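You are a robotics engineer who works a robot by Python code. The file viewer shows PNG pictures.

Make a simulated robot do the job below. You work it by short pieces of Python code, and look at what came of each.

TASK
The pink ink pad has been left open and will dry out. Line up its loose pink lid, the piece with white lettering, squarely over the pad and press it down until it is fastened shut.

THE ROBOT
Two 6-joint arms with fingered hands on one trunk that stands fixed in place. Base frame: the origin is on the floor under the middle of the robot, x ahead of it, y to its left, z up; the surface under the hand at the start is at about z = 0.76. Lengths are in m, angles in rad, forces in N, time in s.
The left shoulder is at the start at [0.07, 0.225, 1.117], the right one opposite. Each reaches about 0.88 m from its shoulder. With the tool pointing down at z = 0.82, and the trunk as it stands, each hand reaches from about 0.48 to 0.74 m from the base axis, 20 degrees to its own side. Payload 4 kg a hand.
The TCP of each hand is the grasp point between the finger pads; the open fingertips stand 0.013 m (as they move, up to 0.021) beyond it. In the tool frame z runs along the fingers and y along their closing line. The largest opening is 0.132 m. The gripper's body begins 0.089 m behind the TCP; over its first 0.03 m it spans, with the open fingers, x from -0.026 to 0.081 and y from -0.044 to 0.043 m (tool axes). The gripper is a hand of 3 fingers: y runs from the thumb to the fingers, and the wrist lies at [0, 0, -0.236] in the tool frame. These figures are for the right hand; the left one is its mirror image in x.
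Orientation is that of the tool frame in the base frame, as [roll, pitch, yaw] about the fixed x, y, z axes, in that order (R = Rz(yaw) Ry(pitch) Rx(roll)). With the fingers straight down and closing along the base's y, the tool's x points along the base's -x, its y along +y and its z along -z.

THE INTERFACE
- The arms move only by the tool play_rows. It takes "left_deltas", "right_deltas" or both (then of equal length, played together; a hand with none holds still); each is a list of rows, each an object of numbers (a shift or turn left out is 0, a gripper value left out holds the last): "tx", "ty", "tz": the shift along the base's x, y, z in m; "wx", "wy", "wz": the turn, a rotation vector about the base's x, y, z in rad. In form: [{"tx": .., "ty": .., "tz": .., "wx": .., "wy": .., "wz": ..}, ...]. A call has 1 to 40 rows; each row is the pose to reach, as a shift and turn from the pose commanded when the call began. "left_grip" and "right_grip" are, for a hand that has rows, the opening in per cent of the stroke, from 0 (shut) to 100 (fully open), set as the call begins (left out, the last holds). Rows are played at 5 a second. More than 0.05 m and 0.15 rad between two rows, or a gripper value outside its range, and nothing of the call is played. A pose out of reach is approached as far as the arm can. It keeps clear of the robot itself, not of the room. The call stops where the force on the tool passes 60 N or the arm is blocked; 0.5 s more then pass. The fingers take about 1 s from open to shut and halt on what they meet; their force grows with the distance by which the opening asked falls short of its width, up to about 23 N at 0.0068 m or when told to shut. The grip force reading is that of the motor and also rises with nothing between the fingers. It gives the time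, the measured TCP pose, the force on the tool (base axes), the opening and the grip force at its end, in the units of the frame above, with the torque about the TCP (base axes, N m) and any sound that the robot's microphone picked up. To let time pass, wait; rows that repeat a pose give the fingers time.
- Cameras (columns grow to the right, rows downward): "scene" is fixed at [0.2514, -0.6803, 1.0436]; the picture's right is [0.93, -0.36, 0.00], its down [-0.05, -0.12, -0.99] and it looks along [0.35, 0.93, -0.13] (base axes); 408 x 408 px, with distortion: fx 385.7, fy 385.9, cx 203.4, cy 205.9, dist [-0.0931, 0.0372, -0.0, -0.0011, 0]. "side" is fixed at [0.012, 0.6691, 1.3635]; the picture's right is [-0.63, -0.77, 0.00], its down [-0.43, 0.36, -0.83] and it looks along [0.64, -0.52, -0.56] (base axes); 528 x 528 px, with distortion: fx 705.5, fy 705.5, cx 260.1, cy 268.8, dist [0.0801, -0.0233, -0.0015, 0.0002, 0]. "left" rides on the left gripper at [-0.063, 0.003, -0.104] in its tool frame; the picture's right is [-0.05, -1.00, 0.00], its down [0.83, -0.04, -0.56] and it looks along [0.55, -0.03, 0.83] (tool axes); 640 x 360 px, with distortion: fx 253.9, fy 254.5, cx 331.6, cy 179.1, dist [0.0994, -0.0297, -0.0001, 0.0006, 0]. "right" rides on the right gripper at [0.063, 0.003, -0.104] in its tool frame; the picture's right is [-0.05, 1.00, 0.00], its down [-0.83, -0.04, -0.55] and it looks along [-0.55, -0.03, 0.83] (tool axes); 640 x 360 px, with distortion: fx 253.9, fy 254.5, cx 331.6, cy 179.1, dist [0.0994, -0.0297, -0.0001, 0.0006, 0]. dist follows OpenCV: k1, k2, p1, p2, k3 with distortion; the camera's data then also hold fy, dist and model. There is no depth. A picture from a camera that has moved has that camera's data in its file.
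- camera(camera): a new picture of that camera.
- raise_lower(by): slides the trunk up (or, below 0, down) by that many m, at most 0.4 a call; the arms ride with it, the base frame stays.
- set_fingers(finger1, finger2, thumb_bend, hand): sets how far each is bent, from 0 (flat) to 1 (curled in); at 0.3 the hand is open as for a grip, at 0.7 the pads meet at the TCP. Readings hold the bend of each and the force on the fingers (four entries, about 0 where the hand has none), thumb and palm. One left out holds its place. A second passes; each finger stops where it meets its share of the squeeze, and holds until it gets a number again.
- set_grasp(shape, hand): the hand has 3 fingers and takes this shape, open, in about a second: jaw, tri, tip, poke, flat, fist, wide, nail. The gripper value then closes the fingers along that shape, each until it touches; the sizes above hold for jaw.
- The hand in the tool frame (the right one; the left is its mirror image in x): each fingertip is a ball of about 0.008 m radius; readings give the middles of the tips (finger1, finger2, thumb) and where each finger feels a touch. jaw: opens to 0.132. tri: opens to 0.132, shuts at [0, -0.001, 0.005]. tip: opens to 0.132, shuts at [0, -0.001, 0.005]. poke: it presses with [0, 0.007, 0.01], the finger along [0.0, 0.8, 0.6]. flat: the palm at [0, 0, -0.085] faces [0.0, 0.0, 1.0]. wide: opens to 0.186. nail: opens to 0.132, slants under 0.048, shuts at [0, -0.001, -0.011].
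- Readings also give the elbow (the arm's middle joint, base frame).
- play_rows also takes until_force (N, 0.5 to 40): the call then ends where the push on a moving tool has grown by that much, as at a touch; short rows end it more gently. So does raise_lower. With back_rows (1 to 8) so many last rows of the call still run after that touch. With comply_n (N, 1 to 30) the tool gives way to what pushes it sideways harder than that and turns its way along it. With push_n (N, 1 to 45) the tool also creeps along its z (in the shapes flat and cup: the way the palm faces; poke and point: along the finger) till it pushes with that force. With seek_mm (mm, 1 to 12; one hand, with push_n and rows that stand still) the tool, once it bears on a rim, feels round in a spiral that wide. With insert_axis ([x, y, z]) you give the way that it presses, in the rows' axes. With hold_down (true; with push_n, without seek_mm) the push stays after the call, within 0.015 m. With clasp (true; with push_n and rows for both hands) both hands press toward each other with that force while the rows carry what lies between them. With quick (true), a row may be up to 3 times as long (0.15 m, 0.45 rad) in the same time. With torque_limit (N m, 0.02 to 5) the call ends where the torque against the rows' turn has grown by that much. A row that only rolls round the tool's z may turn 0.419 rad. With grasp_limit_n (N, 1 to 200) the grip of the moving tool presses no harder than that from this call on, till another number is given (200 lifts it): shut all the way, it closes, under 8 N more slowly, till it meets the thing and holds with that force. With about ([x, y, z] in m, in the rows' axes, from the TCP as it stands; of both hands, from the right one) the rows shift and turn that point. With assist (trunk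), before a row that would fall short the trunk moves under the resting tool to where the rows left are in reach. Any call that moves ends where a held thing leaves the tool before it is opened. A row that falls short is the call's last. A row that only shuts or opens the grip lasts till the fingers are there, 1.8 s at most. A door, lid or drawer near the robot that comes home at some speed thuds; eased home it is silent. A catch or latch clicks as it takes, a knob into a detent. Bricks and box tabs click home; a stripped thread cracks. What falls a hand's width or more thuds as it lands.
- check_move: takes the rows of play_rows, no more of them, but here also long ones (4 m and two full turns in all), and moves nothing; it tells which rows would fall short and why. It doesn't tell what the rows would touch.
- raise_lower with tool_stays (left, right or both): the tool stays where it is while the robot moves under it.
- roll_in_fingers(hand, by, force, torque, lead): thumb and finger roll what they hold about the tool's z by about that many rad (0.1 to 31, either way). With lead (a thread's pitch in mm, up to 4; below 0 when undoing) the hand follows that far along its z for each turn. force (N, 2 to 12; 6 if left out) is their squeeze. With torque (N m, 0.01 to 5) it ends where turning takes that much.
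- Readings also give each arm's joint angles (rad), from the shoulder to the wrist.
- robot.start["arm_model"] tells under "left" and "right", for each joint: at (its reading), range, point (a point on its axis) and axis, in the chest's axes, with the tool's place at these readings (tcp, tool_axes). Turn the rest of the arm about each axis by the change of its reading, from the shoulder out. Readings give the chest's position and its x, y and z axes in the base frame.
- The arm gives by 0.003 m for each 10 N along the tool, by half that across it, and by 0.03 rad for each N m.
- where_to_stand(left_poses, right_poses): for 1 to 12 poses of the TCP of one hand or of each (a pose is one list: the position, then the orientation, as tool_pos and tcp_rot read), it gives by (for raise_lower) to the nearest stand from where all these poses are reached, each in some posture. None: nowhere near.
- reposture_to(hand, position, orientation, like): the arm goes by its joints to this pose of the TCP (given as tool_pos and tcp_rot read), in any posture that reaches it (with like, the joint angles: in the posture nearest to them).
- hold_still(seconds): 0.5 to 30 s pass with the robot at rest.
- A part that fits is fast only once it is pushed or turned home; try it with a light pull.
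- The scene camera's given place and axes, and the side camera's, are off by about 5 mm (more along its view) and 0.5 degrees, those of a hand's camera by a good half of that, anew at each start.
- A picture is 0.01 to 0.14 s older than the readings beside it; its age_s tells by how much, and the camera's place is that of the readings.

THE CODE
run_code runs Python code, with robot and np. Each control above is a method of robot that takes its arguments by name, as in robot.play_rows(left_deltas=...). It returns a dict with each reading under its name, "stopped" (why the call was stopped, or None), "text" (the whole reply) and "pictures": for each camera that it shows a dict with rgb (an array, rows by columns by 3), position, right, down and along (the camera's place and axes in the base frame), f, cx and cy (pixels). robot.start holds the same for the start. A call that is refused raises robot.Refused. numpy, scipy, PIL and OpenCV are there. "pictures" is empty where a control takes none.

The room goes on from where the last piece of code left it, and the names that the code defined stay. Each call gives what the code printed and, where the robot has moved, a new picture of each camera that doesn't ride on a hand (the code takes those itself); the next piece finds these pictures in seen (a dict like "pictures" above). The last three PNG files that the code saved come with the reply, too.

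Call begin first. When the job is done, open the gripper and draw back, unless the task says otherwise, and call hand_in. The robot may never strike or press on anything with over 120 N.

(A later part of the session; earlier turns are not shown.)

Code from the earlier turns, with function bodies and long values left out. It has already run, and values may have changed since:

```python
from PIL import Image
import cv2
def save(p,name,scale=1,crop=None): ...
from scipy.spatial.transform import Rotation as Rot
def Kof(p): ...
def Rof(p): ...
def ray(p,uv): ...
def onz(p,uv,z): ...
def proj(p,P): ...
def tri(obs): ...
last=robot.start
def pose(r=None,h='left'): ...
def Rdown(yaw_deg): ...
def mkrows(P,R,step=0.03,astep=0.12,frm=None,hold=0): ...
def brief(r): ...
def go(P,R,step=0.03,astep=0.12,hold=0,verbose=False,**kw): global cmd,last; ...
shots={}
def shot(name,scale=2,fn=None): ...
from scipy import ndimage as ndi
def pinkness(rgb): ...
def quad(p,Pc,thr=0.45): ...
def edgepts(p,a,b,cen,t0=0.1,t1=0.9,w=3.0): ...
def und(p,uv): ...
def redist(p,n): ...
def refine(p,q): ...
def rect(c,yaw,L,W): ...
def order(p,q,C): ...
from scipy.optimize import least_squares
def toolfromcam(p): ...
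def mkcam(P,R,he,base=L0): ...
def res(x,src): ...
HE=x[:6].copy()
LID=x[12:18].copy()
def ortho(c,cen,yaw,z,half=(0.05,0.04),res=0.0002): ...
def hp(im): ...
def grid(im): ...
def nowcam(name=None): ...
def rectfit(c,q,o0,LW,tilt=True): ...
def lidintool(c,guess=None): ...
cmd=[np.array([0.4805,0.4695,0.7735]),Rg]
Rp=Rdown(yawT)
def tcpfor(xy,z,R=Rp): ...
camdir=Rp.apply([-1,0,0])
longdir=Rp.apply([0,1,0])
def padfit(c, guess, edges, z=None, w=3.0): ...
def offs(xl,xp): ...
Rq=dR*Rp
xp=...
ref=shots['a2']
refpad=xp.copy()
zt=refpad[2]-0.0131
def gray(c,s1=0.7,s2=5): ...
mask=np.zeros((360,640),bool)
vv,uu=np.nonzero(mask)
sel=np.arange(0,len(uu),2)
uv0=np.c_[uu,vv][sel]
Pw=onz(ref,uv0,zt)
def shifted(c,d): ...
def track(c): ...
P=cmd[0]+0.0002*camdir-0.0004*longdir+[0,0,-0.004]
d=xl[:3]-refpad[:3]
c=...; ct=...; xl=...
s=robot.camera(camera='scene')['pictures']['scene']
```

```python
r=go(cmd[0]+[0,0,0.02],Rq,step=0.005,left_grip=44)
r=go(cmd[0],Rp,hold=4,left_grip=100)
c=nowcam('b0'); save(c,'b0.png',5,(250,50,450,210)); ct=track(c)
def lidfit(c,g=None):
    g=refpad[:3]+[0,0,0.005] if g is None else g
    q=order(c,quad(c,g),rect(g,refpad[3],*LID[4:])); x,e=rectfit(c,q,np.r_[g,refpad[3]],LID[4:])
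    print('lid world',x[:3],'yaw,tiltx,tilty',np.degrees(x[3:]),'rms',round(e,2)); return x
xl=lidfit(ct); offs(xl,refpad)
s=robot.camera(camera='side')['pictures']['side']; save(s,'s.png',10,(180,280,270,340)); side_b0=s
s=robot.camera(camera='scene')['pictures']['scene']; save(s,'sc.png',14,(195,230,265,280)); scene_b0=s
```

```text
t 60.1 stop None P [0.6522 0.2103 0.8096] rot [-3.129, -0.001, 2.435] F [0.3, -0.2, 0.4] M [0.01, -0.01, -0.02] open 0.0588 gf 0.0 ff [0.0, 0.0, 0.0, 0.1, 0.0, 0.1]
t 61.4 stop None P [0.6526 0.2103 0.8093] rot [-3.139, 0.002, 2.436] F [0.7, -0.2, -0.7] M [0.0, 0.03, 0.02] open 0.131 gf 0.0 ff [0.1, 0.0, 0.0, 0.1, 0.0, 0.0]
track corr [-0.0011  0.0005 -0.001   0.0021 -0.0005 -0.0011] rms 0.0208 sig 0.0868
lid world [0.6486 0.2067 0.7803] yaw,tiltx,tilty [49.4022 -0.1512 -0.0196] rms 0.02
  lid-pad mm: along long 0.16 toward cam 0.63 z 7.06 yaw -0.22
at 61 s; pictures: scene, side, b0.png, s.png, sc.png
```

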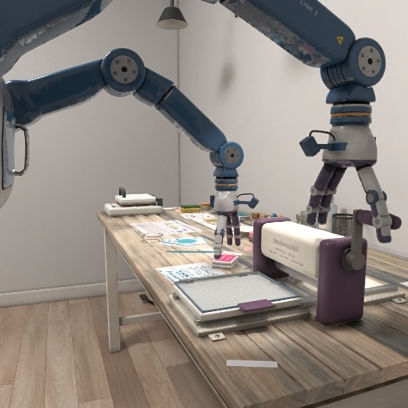

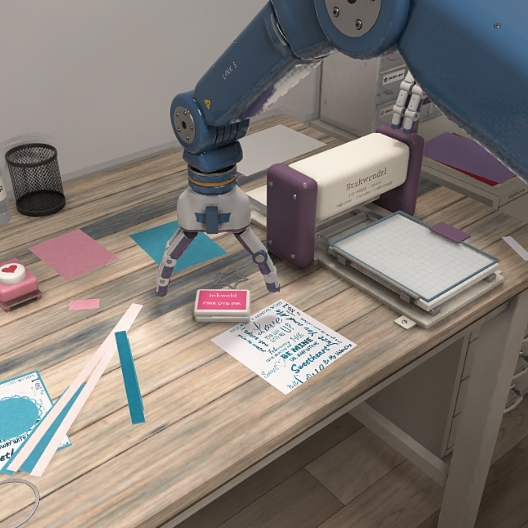

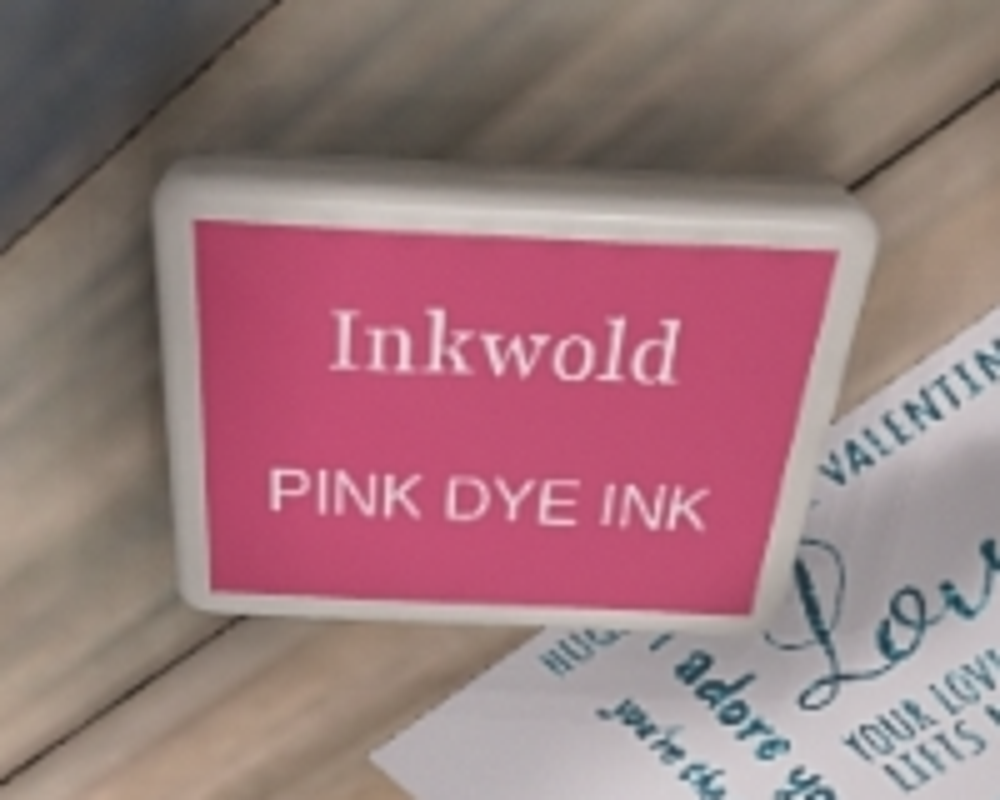

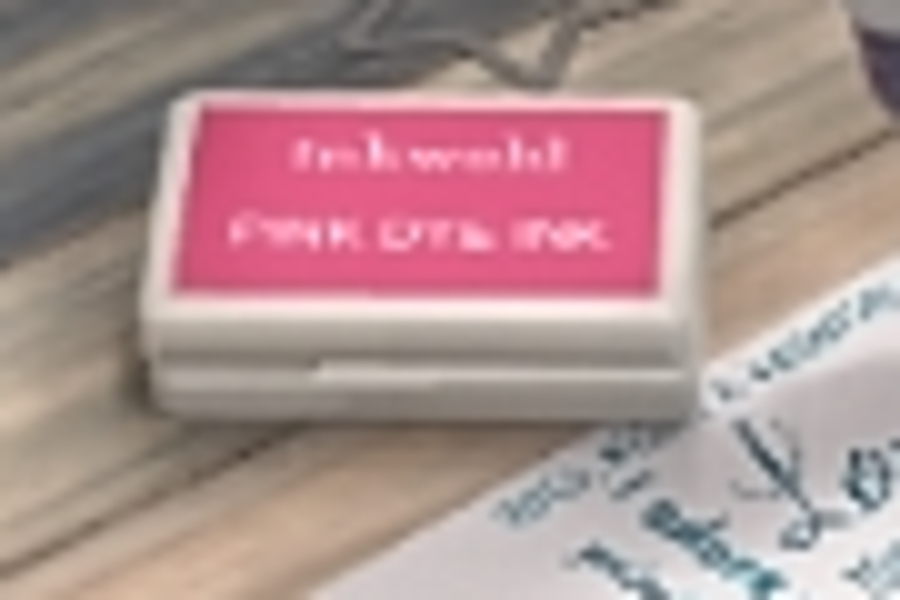

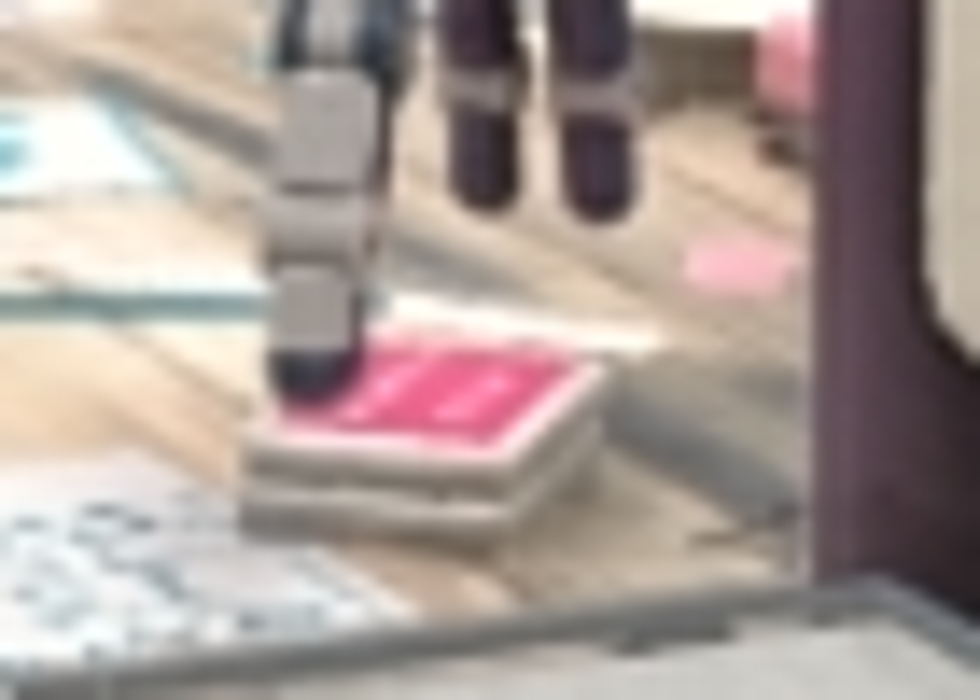

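```python
lid_b0=xl.copy()
off=xl[:3]-ct['tool'][0]
Pc=cmd[0]+np.r_[off[:2],0]
r=go(np.r_[Pc[:2],0.808],Rp,hold=6,left_grip=0,grasp_limit_n=200); print(r['left_fingertips'])
r=go(np.r_[Pc[:2],0.799],Rp,step=0.004,hold=1)
r=go(np.r_[Pc[:2],0.788],Rp,step=0.001,until_force=3); print(r.get('left_touch'))
for F in (8,15):
    r=robot.play_rows(left_deltas=[{'tz':0.0}]*6,push_n=F); last=r; brief(r); print(r.get('left_mean force'),r['left_fingertips'],r.get('left_touch')); print([l for l in r['text'].split('\n') if not l.startswith(('left_','right_','chest','trunk'))])
s=robot.camera(camera='side')['pictures']['side']; save(s,'s.png',10,(180,280,270,340))
s=robot.camera(camera='scene')['pictures']['scene']; save(s,'sc.png',14,(195,230,265,280))
c=nowcam('b1'); save(c,'b1.png',4,(220,30,480,220))
```

```text
t 63.3 stop None P [0.6488 0.2056 0.8069] rot [-3.139, 0.002, 2.436] F [0.0, 0.2, 0.1] M [0.0, -0.05, 0.02] open 0.0915 gf 0.1 ff [0.0, 0.1, 0.1, 0.1, 0.0, 0.0]
[[-0.0119, 0.0497, 0.0049], [0.0124, 0.0506, 0.0047], [0.0008, -0.0589, 0.0051]]
t 64.9 stop None P [0.6482 0.205  0.7986] rot [-3.139, 0.002, 2.436] F [0.0, 0.0, -0.3] M [0.01, 0.03, 0.02] open 0.0641 gf 0.1 ff [0.0, 0.0, 0.1, 0.0, 0.1, 0.1]
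STOPPED: stopped in row 9 (left hand): the force on the tool changed by as much as was asked; the commanded pose now lies on the row's line, as far along as the tool got
t 67.6 stop stopped in row 9 (left hand): the force on the tool changed by as much as was asked; the commanded pose now lies on the row's line, as far along as the tool got P [0.6487 0.2057 0.7941] rot [-3.137, 0.004, 2.436] F [-0.6, -1.1, 3.6] M [-0.08, 0.06, -0.01] open 0.0108 gf 0.0 ff [0.0, 0.0, 0.1, 0.0, 3.1, 0.0]
[None, None, [0.0015, -0.0267, 0.0149]]
t 69.5 stop None P [0.6495 0.206  0.7911] rot [-3.141, 0.004, 2.436] F [0.7, 0.2, 3.4] M [0.0, -0.01, 0.02] open 0.0 gf 23.0 ff [0.0, 0.0, 0.0, 0.0, 0.1, 0.1]
[-0.76, -0.84, 5.64] [[-0.0123, 0.0005, 0.0029], [0.0117, 0.0004, 0.0024], [0.0006, -0.0033, 0.0022]] None
['time: 69.5', "left joints allow a turn about the tool's z of: [3.84, -2.094]"]
t 70.8 stop None P [0.6496 0.2061 0.7909] rot [3.139, 0.005, 2.435] F [-1.1, 0.2, 14.3] M [0.05, 0.09, -0.01] open 0.0 gf 23.2 ff [0.0, 0.1, 0.1, 0.1, 0.1, 0.1]
[-0.13, 0.26, 12.93] [[-0.0123, 0.0005, 0.0029], [0.0117, 0.0004, 0.0024], [0.0002, -0.0031, 0.0012]] None
['time: 70.8', "left joints allow a turn about the tool's z of: [3.84, -2.094]"]
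at 71 s; pictures: scene, side, s.png, sc.png, b1.png
```

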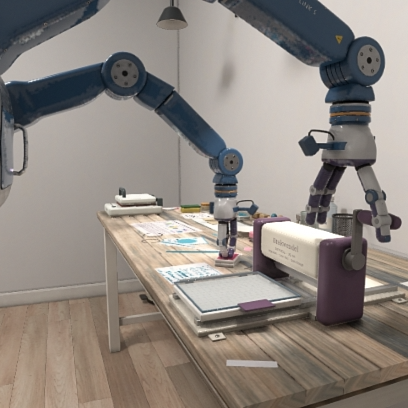

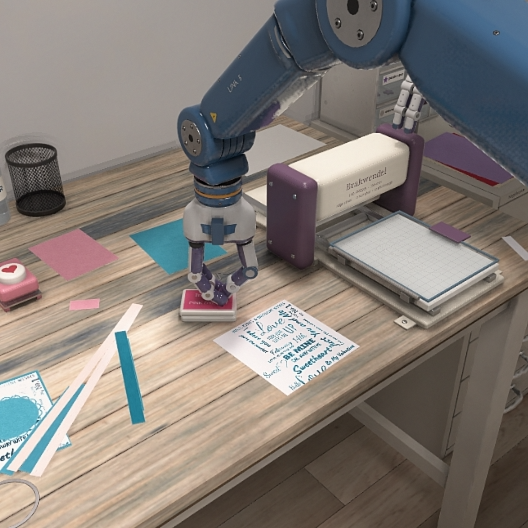

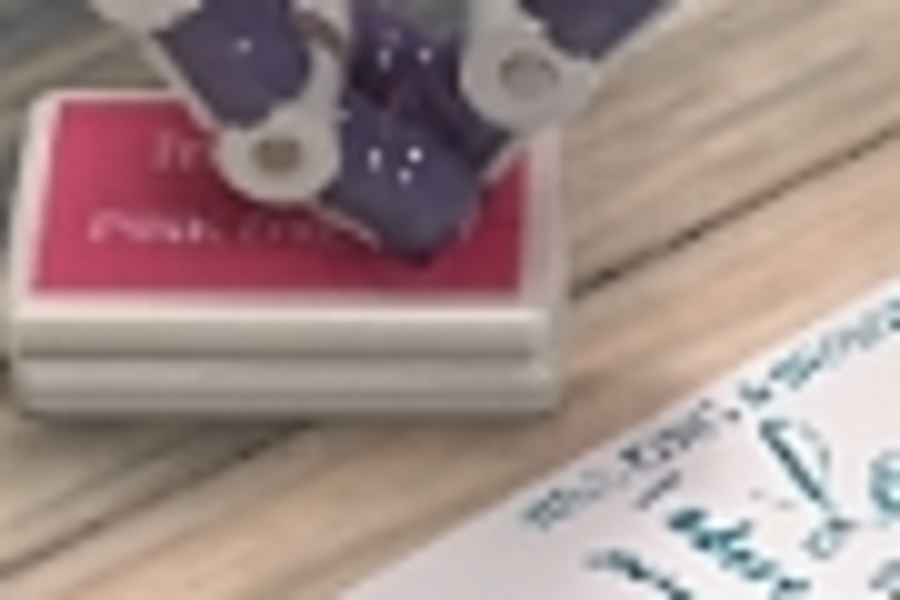

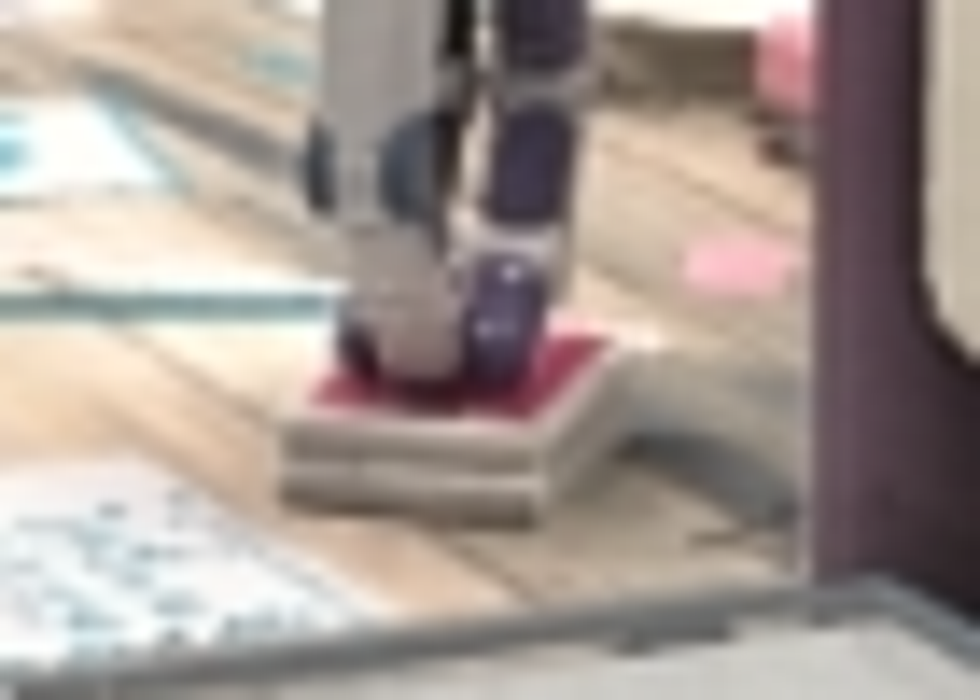

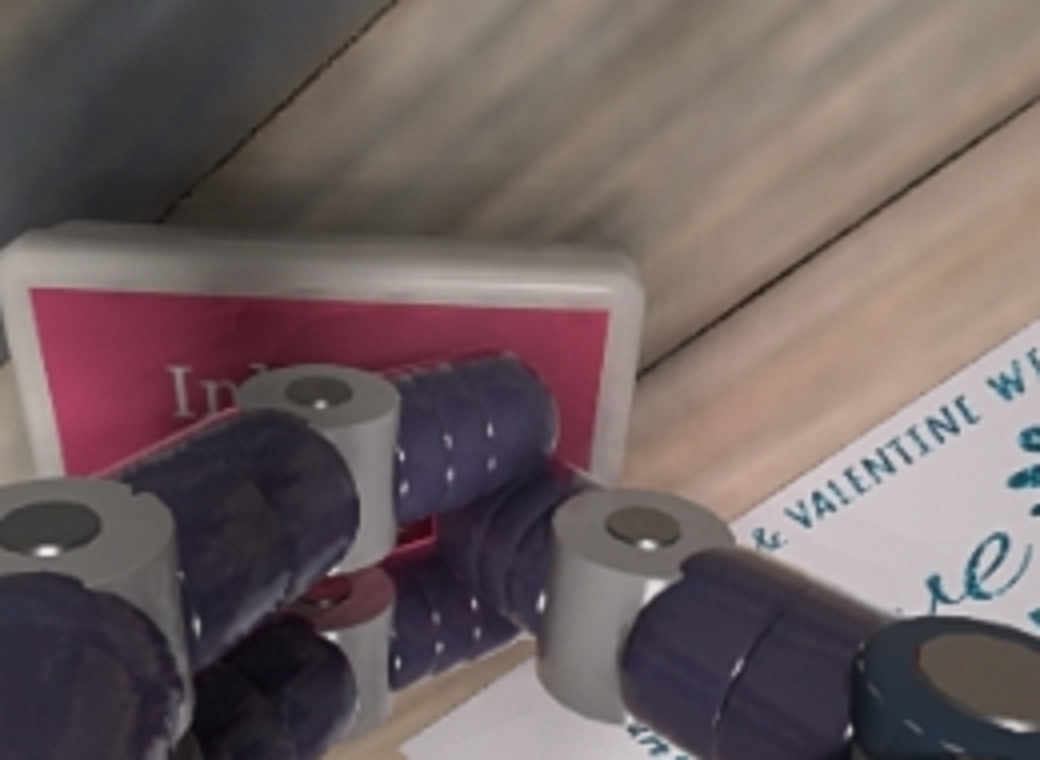

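```python
r=robot.play_rows(left_deltas=[{'tz':z} for z in (0.003,0.006,0.012,0.02,0.028,0.028)]); last=r; brief(r)
cmd=[pose(r)[0],Rp]
r=go(cmd[0]+0.019*longdir,Rp,hold=6,left_grip=100)
r=robot.hold_still(seconds=1); last=r; brief(r)
c=nowcam('b2'); save(c,'b2.png',5,(250,50,450,210)); ct=track(c)
xl=lidfit(ct,refpad[:3]+0.019*longdir+[0,0,0.006]); offs(xl,refpad)
s=robot.camera(camera='side')['pictures']['side']; save(s,'s.png',10,(165,280,255,340)); side_b2=s
s=robot.camera(camera='scene')['pictures']['scene']; save(s,'sc.png',14,(195,230,265,280)); scene_b2=s
```

```text
t 72.3 stop None P [0.6477 0.2055 0.812 ] rot [-3.138, 0.003, 2.437] F [0.1, 1.3, -0.7] M [-0.01, -0.01, 0.0] open 0.0 gf 22.9 ff [0.1, 0.0, 0.1, 0.1, 0.0, 0.0]
t 73.8 stop None P [0.6612 0.2202 0.8122] rot [-3.138, 0.003, 2.436] F [-1.2, 0.3, 0.2] M [0.0, -0.03, 0.0] open 0.1317 gf 0.0 ff [0.1, 0.0, 0.0, 0.1, 0.0, 0.1]
t 74.8 stop None P [0.6612 0.2201 0.8122] rot [-3.138, 0.003, 2.436] F [0.4, -0.1, 0.3] M [-0.02, -0.02, -0.01] open 0.1317 gf 0.1 ff [0.0, 0.1, 0.1, 0.1, 0.1, 0.1]
track corr [-0.0005  0.0014 -0.0009  0.0111  0.0015 -0.0058] rms 0.0905 sig 0.0868
lid world [0.6611 0.2214 0.7794] yaw,tiltx,tilty [50.0544  0.1935 -0.4811] rms 0.06
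  lid-pad mm: along long 19.48 toward cam 0.55 z 6.09 yaw 0.43
at 75 s; pictures: scene, side, b2.png, s.png, sc.png
```

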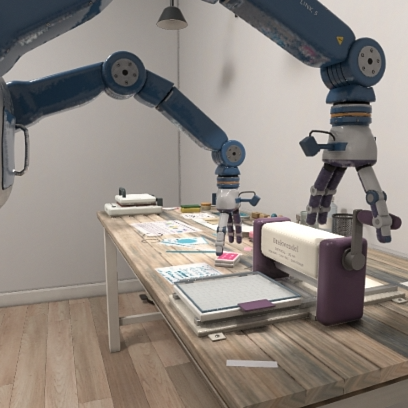

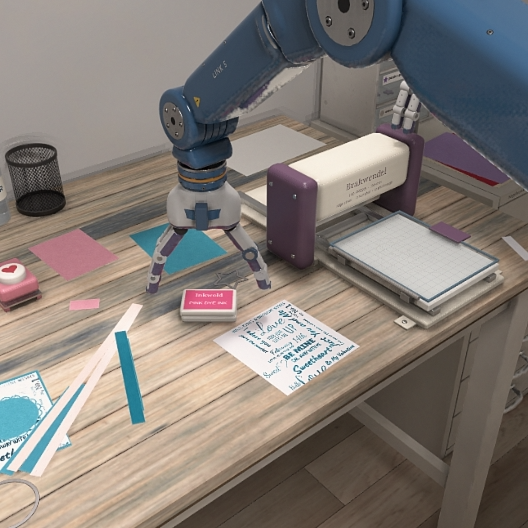

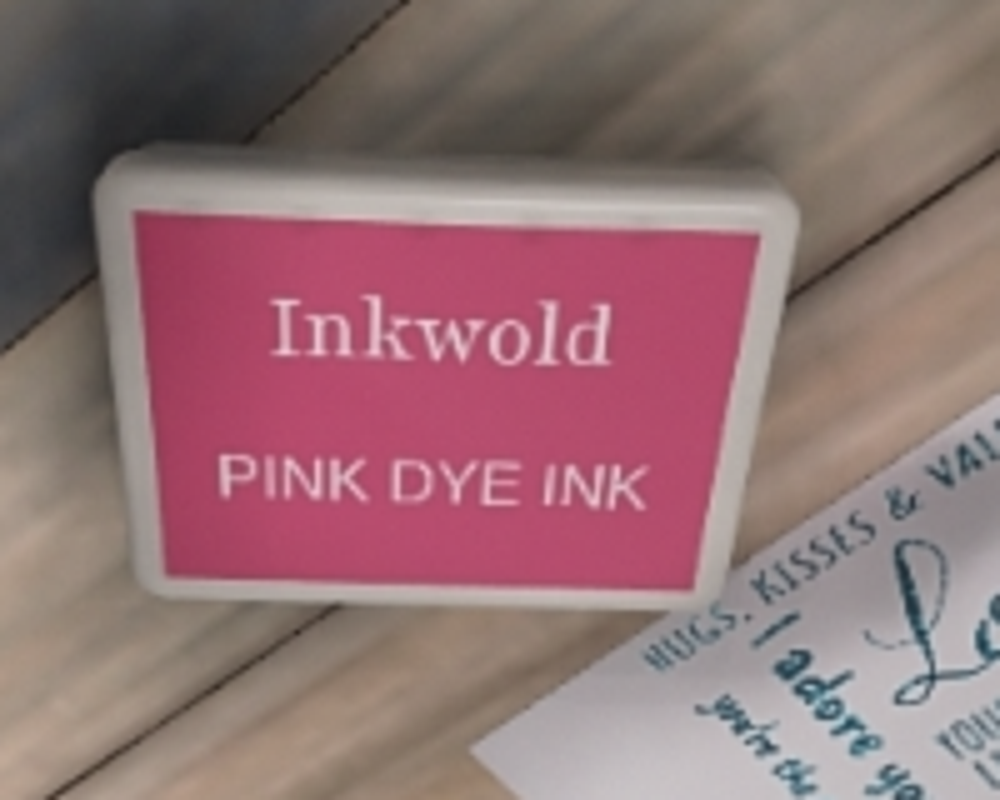

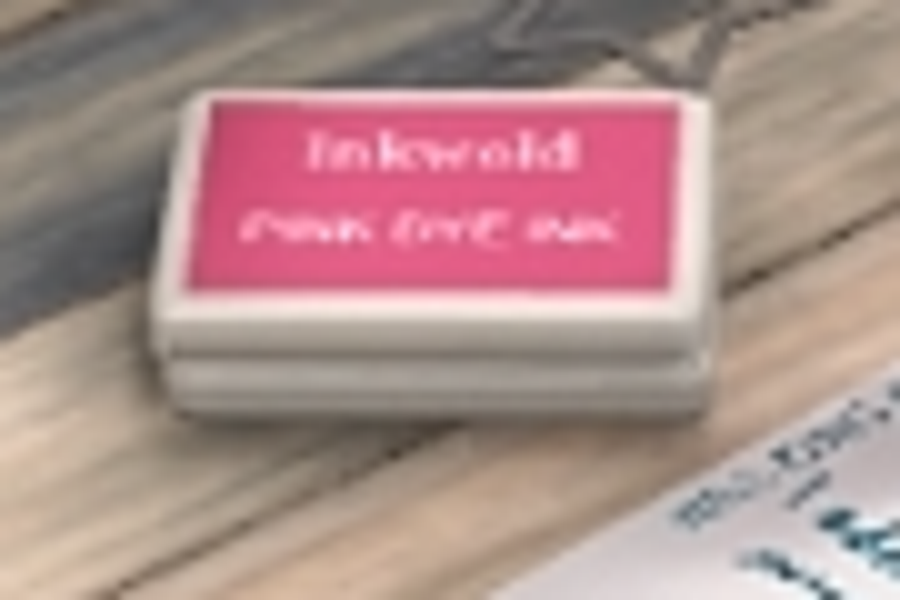

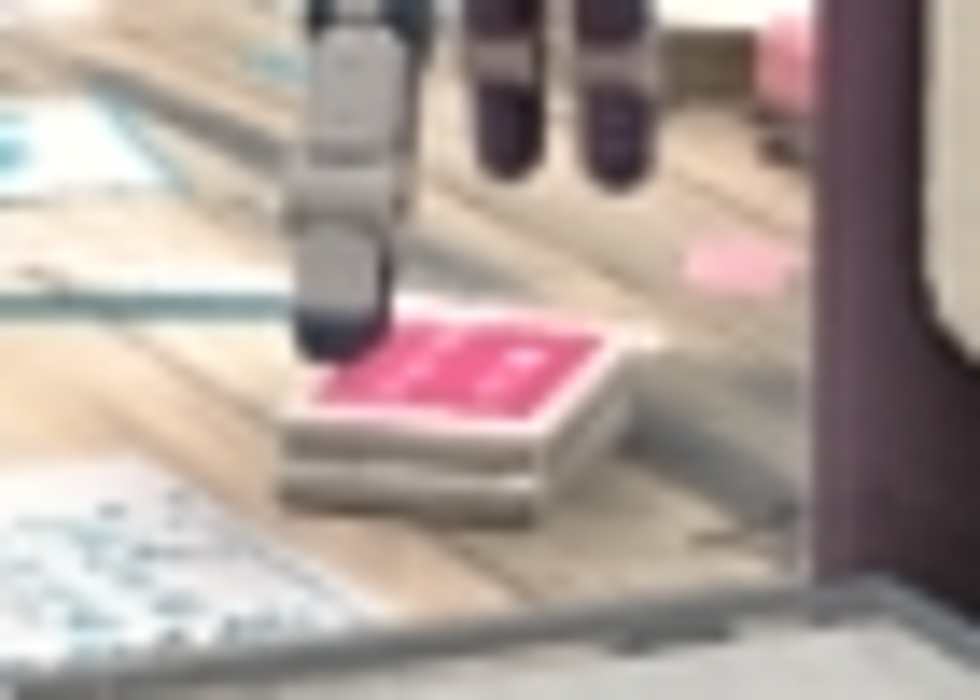

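```python
xl=lidfit(c,refpad[:3]+0.019*longdir+[0,0,0.006]); lid_b2=xl.copy(); print(c['tool'][0],cmd[0])
LC=np.r_[(cmd[0]+xl[:3]-c['tool'][0])[:2],0.78]; print(LC)
Rp=Rdown(-40)
camdir=Rp.apply([-1,0,0]); longdir=Rp.apply([0,1,0])
R50=Rdown(50)
r=go(np.r_[cmd[0][:2],0.83],Rp)
r=go(np.r_[(LC+0.075*longdir)[:2],0.83],R50)
r=go(np.r_[(LC+0.075*longdir)[:2],0.80],R50,step=0.015,hold=2)
c=nowcam('o1'); u,v=proj(c,LC)[0].astype(int); save(c,'o1.png',8,(u-60,v-55,u+60,v+45))
r=go(np.r_[(LC+0.075*longdir)[:2],0.83],R50)
r=go(np.r_[(LC+0.055*camdir)[:2],0.83],Rp)
r=go(np.r_[(LC+0.055*camdir)[:2],0.80],Rp,step=0.015,hold=2)
c=nowcam('o2'); u,v=proj(c,LC)[0].astype(int); save(c,'o2.png',7,(u-75,v-60,u+75,v+45))
```

```text
lid world [0.6617 0.2197 0.7803] yaw,tiltx,tilty [50.3884 -0.2785 -0.0481] rms 0.06
[0.6612 0.2194 0.8125] [0.6601 0.2199 0.812 ]
[0.6605 0.2202 0.78  ]
t 75.5 stop None P [0.6604 0.2188 0.8292] rot [-3.139, 0.003, 2.444] F [0.3, 0.6, -0.4] M [-0.01, -0.04, 0.0] open 0.1317 gf 0.1 ff [0.0, 0.0, 0.1, 0.1, 0.0, 0.0]
t 78.8 stop None P [0.7105 0.2766 0.8322] rot [3.134, -0.009, -2.268] F [-0.5, -0.6, 0.4] M [-0.01, -0.01, -0.04] open 0.1317 gf 0.1 ff [0.0, 0.0, 0.0, 0.1, 0.0, 0.1]
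t 79.8 stop None P [0.7097 0.2788 0.8066] rot [3.126, -0.016, -2.27] F [-0.1, -0.5, 0.2] M [0.0, 0.01, 0.0] open 0.1317 gf 0.0 ff [0.0, 0.0, 0.0, 0.1, 0.0, 0.0]
t 81.0 stop None P [0.7067 0.2769 0.8372] rot [3.136, -0.002, -2.27] F [-0.4, 0.0, 0.0] M [-0.01, -0.03, 0.02] open 0.1317 gf 0.1 ff [0.0, 0.0, 0.0, 0.0, 0.1, 0.1]
t 85.0 stop None P [0.7024 0.1831 0.8386] rot [-3.137, 0.0, 2.444] F [-0.3, -0.3, 0.1] M [0.02, 0.02, -0.02] open 0.1317 gf 0.0 ff [0.0, 0.0, 0.1, 0.0, 0.0, 0.0]
t 86.0 stop None P [0.7042 0.1859 0.8071] rot [-3.135, -0.005, 2.445] F [0.2, 0.1, 0.0] M [-0.01, 0.01, 0.02] open 0.1317 gf 0.0 ff [0.0, 0.0, 0.0, 0.0, 0.0, 0.1]
at 86 s; pictures: scene, side, o1.png, o2.png
```

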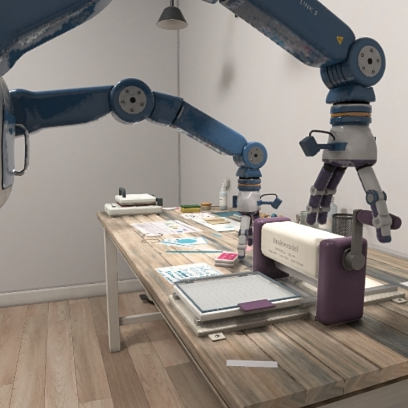

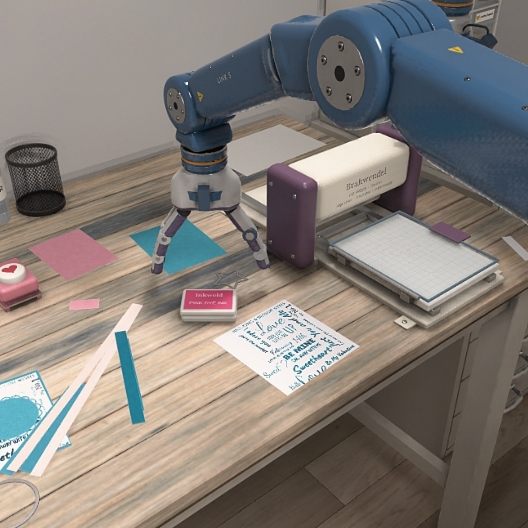

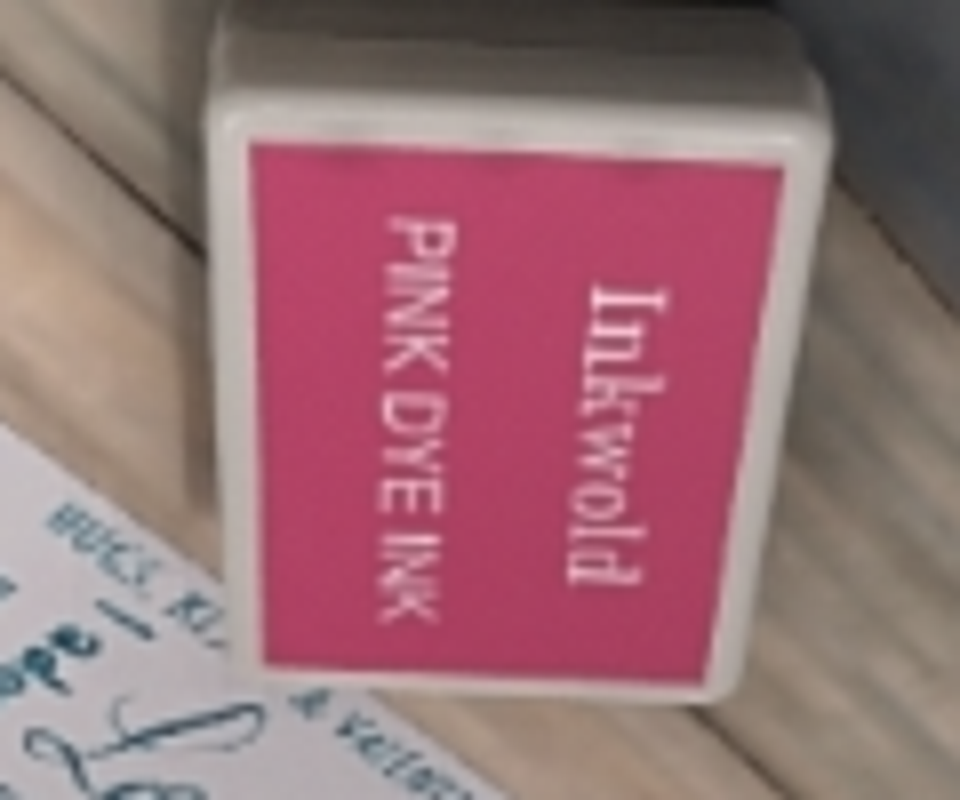

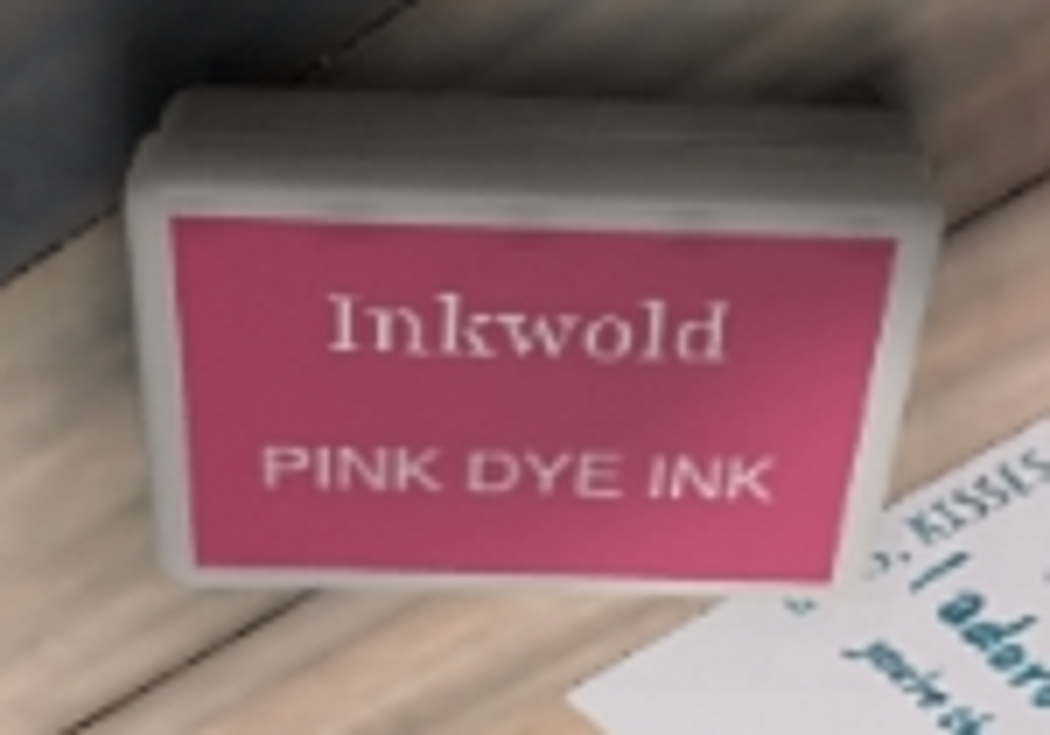

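```python
print(last['text'])
cmd=[pose(last)[0],Rp]
def rrect(cen,yaw,L,W,rad=0.004):
    pts=[]
    for k,(a,b) in enumerate([(1,1),(-1,1),(-1,-1),(1,-1)]):
        for t in np.linspace(0,np.pi/2,6)+k*np.pi/2: pts.append([a*(L/2-rad)+rad*np.cos(t),b*(W/2-rad)+rad*np.sin(t),0])
    return Rot.from_euler('z',yaw).apply(pts)+cen
def overlay(c,x,name,box,sc,dzs=(-0.001,-0.0085,-0.012,-0.0195),gamma=0.6):
    u,v=proj(c,x[:3])[0].astype(int); b=(u+box[0],v+box[1],u+box[2],v+box[3])
    im=np.array(Image.fromarray(c['rgb']).crop(b).resize(((b[2]-b[0])*sc,(b[3]-b[1])*sc),Image.BICUBIC)).astype(float)
    im=(np.clip(im/200,0,1)**gamma*255).astype(np.uint8).copy()
    for dz,col in zip(dzs,[(0,255,0),(255,255,0),(0,255,255),(255,0,0)]):
        pp=(proj(c,rrect(x[:3]+[0,0,dz],x[3],0.0735,0.0512))+0.5-b[:2])*sc
        for k in range(4): cv2.polylines(im,[pp[6*k:6*k+6].round().astype(np.int32)],False,col,1)
    Image.fromarray(im).save(name)
for n,box,sc in [('o1',(-60,-70,60,10),9),('o2',(-75,-60,75,10),8)]:
    c=shots[n]; x=lidfit(c,LC); overlay(c,x,n+'.png',box,sc)
```

```text
time: 86.0
left_tool_pos: [0.7042, 0.1859, 0.8071]
left_tcp_rot: [-3.135, -0.005, 2.445]
left_contact_force: [0.2, 0.1, 0.0]
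left_mean force: [-0.06, 0.09, 0.15]
left_moment: [-0.01, 0.01, 0.02]
left_opening: 0.1317
left_gripper_force: 0.0
left_shape: jaw
left_bend: [0.3, 0.3, 0.3]
left_finger forces: [0.0, 0.0, 0.0, 0.0, 0.0, 0.1]
left_fingertips: [[-0.0124, 0.074, 0.0051], [0.0119, 0.0743, 0.0055], [-0.0002, -0.0749, 0.0041]]
left_joint angles: [1.838, -0.068, 0.0, 0.731, 0.024, -1.094, 0.929]
left_elbow: [0.3866, 0.2029, 1.1728]
right_tool_pos: [0.6582, -0.2256, 0.9389]
right_tcp_rot: [3.141, -0.003, -3.141]
right_contact_force: [-0.1, 0.1, -0.1]
right_mean force: [-0.1, 0.14, -0.01]
right_moment: [0.0, 0.0, 0.01]
right_opening: 0.132
right_gripper_force: 0.1
right_shape: jaw
right_bend: [0.3, 0.3, 0.3]
right_finger forces: [0.1, 0.1, 0.0, 0.1, 0.1, 0.1]
right_fingertips: [[0.0111, 0.0739, 0.0058], [-0.0119, 0.0745, 0.0053], [-0.0001, -0.0744, 0.0045]]
right_joint angles: [2.26, 0.0, 0.0, 1.14, 0.0, -1.105, -1.571]
right_elbow: [0.3381, -0.2246, 1.2981]
left joints allow a turn about the tool's z of: [3.84, -2.094]
trunk travel left (down, up): [-0.65, 0.19]
chest position: [0.0215, -0.0006, 1.1164]
chest axes: [[0.9998, 0.0, -0.0191], [0.0, 1.0, 0.0001], [0.0191, -0.0001, 0.9998]]
lid world [0.6622 0.2207 0.7799] yaw,tiltx,tilty [50.2425  0.141  -0.3255] rms 0.04
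lid world [0.6622 0.2197 0.7795] yaw,tiltx,tilty [50.4423 -0.2485  0.1585] rms 0.04
at 86 s; pictures: o1.png, o2.png
```

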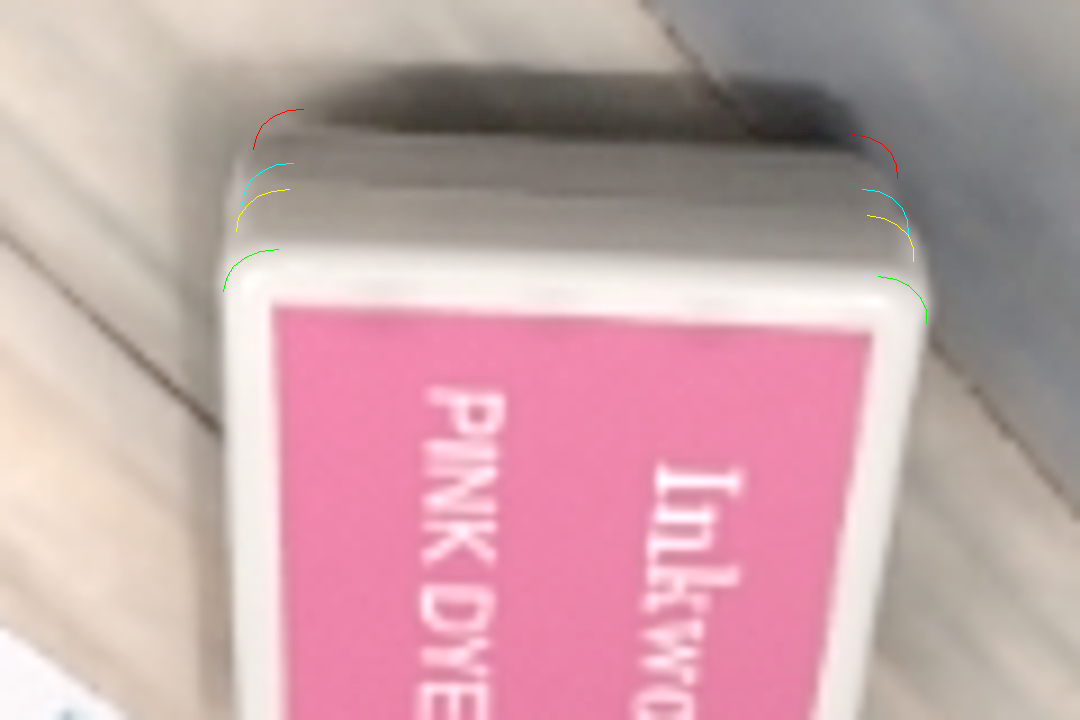

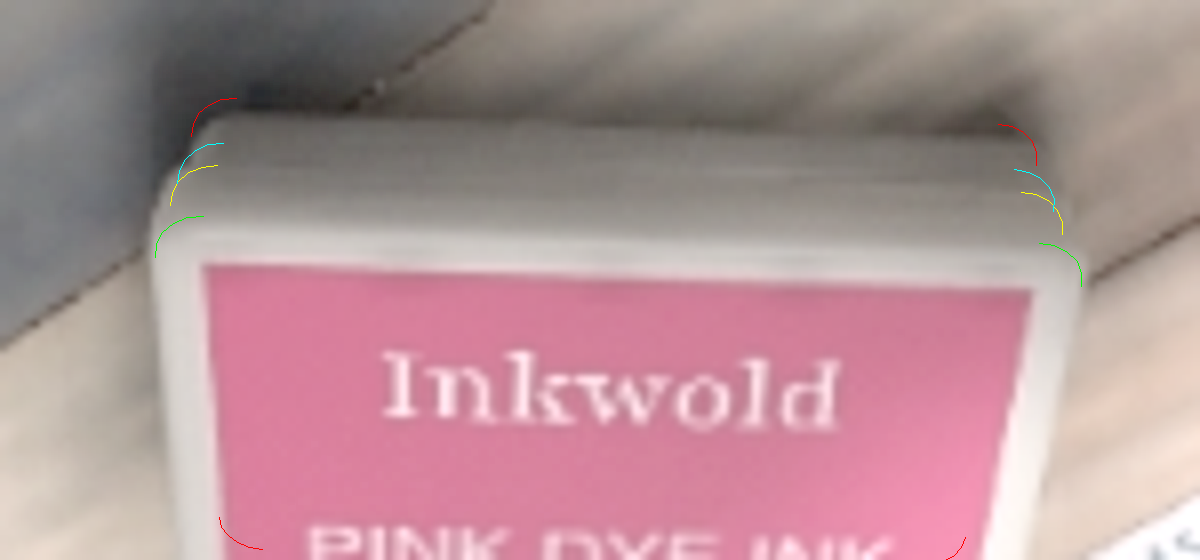

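```python
LC=np.array([0.662,0.220,0.78])
r=go(np.r_[cmd[0][:2],0.825],Rp)
r=go(np.r_[LC[:2],0.825],Rp,hold=2,left_grip=0)
r=robot.hold_still(seconds=2); last=r; brief(r); print(r['left_fingertips'])
assert r['left_opening']<0.002
r=go(np.r_[LC[:2],0.80],Rp,step=0.008,hold=2)
c=nowcam('c0'); save(c,'c0.png',4,(220,30,480,220))
s=robot.camera(camera='side')['pictures']['side']; save(s,'s.png',10,(165,270,255,340))
```

```text
t 87.1 stop None P [0.704  0.1853 0.8252] rot [-3.135, -0.005, 2.445] F [0.0, -0.3, -0.8] M [-0.01, -0.01, -0.02] open 0.1317 gf 0.0 ff [0.0, 0.1, 0.0, 0.0, 0.1, 0.0]
t 89.1 stop None P [0.6608 0.2171 0.8258] rot [-3.135, 0.003, 2.446] F [0.2, 0.2, 0.6] M [-0.01, 0.0, 0.0] open 0.0954 gf 0.1 ff [0.0, 0.1, 0.1, 0.0, 0.1, 0.0]
t 91.5 stop None P [0.6606 0.2171 0.8259] rot [-3.135, 0.003, 2.446] F [0.4, -0.2, -0.3] M [-0.02, 0.02, 0.01] open 0.0553 gf 0.0 ff [0.0, 0.1, 0.1, 0.0, 0.0, 0.0]
[[-0.0121, 0.0175, 0.0058], [0.012, 0.0172, 0.0059], [0.0001, -0.0651, 0.0047]]
Traceback (most recent call last):
  File "code27", line 6, in <module>
    assert r['left_opening']<0.002
           ^^^^^^^^^^^^^^^^^^^^^^^
AssertionError
at 92 s; pictures: scene, side
```

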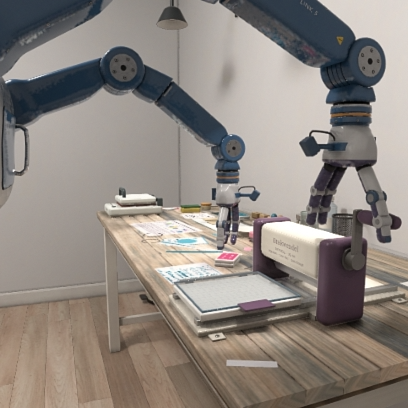

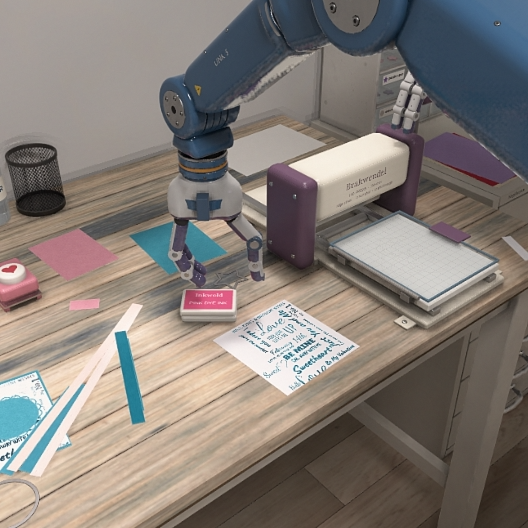

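```python
for k in range(4):
    r=robot.hold_still(seconds=2); last=r; brief(r); print(r['left_fingertips'])
P=pose(last)[0]; print(P,cmd[0])
```

```text
t 95.8 stop None P [0.6606 0.2171 0.8259] rot [-3.135, 0.003, 2.446] F [1.1, -0.5, -0.2] M [0.03, 0.0, -0.02] open 0.0 gf 23.0 ff [0.0, 0.0, 0.0, 0.1, 0.0, 0.0]
[[-0.0125, -0.0005, 0.0031], [0.0121, -0.0001, 0.0036], [0.0001, -0.0045, 0.0017]]
t 97.8 stop None P [0.6606 0.2171 0.8259] rot [-3.135, 0.003, 2.446] F [0.2, -0.1, 0.1] M [0.01, 0.0, -0.02] open 0.0 gf 22.7 ff [0.0, 0.0, 0.1, 0.1, 0.1, 0.0]
[[-0.0125, -0.0005, 0.0031], [0.0121, -0.0001, 0.0036], [0.0001, -0.0045, 0.0017]]
t 99.8 stop None P [0.6606 0.2171 0.8259] rot [-3.135, 0.003, 2.446] F [0.1, 0.2, -0.4] M [-0.04, 0.03, -0.02] open 0.0 gf 22.2 ff [0.1, 0.1, 0.0, 0.0, 0.0, 0.1]
[[-0.0125, -0.0005, 0.0031], [0.0121, -0.0001, 0.0036], [0.0001, -0.0045, 0.0017]]
t 101.8 stop None P [0.6606 0.2171 0.8259] rot [-3.135, 0.003, 2.446] F [0.3, 0.4, 0.1] M [-0.01, -0.02, -0.03] open 0.0 gf 22.6 ff [0.0, 0.0, 0.0, 0.0, 0.0, 0.1]
[[-0.0125, -0.0005, 0.0031], [0.0121, -0.0001, 0.0036], [0.0001, -0.0045, 0.0017]]
[0.6606 0.2171 0.8259] [0.662 0.22  0.825]
at 102 s; pictures: scene, side
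```

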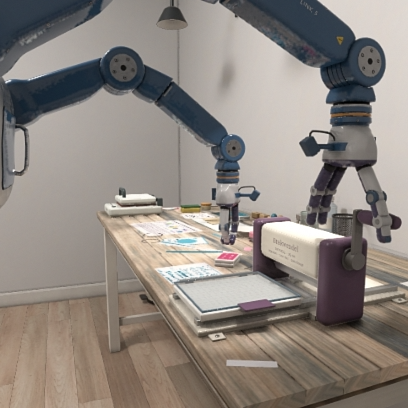

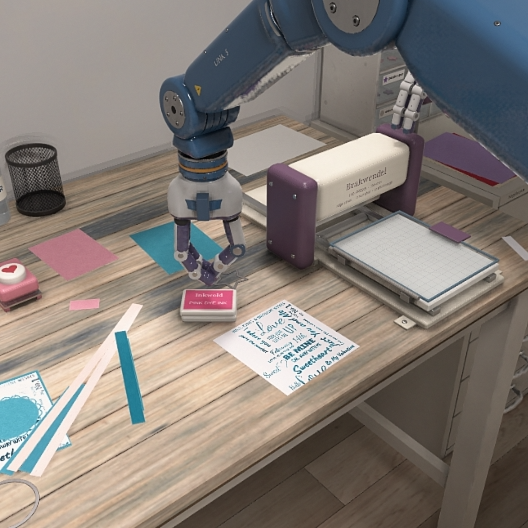

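```python
cmd=[np.array([0.661,0.2178,0.8255]),Rp]
r=go(np.r_[LC[:2],0.797],Rp,step=0.008,hold=2)
r=go(np.r_[LC[:2],0.786],Rp,step=0.001,until_force=3); print(r.get('left_touch'))
def other(r): print([l for l in r['text'].split('\n') if not l.startswith(('left_','right_','chest','trunk','left joints','time'))])
other(r)
for F in (10,20):
    r=robot.play_rows(left_deltas=[{'tz':0.0}]*8,push_n=F); last=r; brief(r); print(r.get('left_mean force'),r['left_fingertips'],r.get('left_touch')); other(r)
s=robot.camera(camera='side')['pictures']['side']; save(s,'s.png',10,(165,280,255,340))
s=robot.camera(camera='scene')['pictures']['scene']; save(s,'sc.png',14,(195,230,265,280))
c=nowcam('c1'); save(c,'c1.png',4,(220,30,480,220))
```

```text
t 103.1 stop None P [0.6619 0.2196 0.7971] rot [-3.135, 0.003, 2.446] F [-0.1, -0.3, -0.6] M [0.02, -0.02, -0.01] open 0.0 gf 22.6 ff [0.0, 0.0, 0.0, 0.0, 0.1, 0.0]
STOPPED: stopped in row 8 (left hand): the force on the tool changed by as much as was asked; the commanded pose now lies on the row's line, as far along as the tool got
t 105.3 stop stopped in row 8 (left hand): the force on the tool changed by as much as was asked; the commanded pose now lies on the row's line, as far along as the tool got P [0.661  0.2201 0.7922] rot [-3.135, 0.003, 2.446] F [-0.2, -0.4, -0.1] M [-0.01, 0.01, 0.03] open 0.0 gf 22.8 ff [0.0, 0.0, 0.0, 0.0, 0.0, 0.1]
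None
["stopped in row 8 (left hand): the force on the tool changed by as much as was asked; the commanded pose now lies on the row's line, as far along as the tool got"]
t 107.1 stop None P [0.6612 0.22   0.7919] rot [-3.136, 0.007, 2.444] F [-2.1, 1.1, 10.8] M [0.0, 0.06, -0.01] open 0.0 gf 22.8 ff [0.0, 0.1, 0.0, 0.0, 0.1, 0.0]
[-0.78, 0.91, 8.99] [[-0.0125, -0.0005, 0.0031], [0.0121, -0.0001, 0.0036], [-0.0002, -0.0025, 0.002]] None
[]
t 108.9 stop None P [0.6611 0.2199 0.7917] rot [-3.14, 0.006, 2.442] F [-1.5, 1.3, 19.7] M [0.0, 0.08, 0.03] open 0.0 gf 22.8 ff [0.0, 0.0, 0.0, 0.0, 0.0, 0.0]
[-1.05, 1.66, 18.1] [[-0.0125, -0.0005, 0.0031], [0.0121, -0.0001, 0.0036], [0.0, -0.0027, 0.0011]] None
[]
at 109 s; pictures: scene, side, s.png, sc.png, c1.png
```

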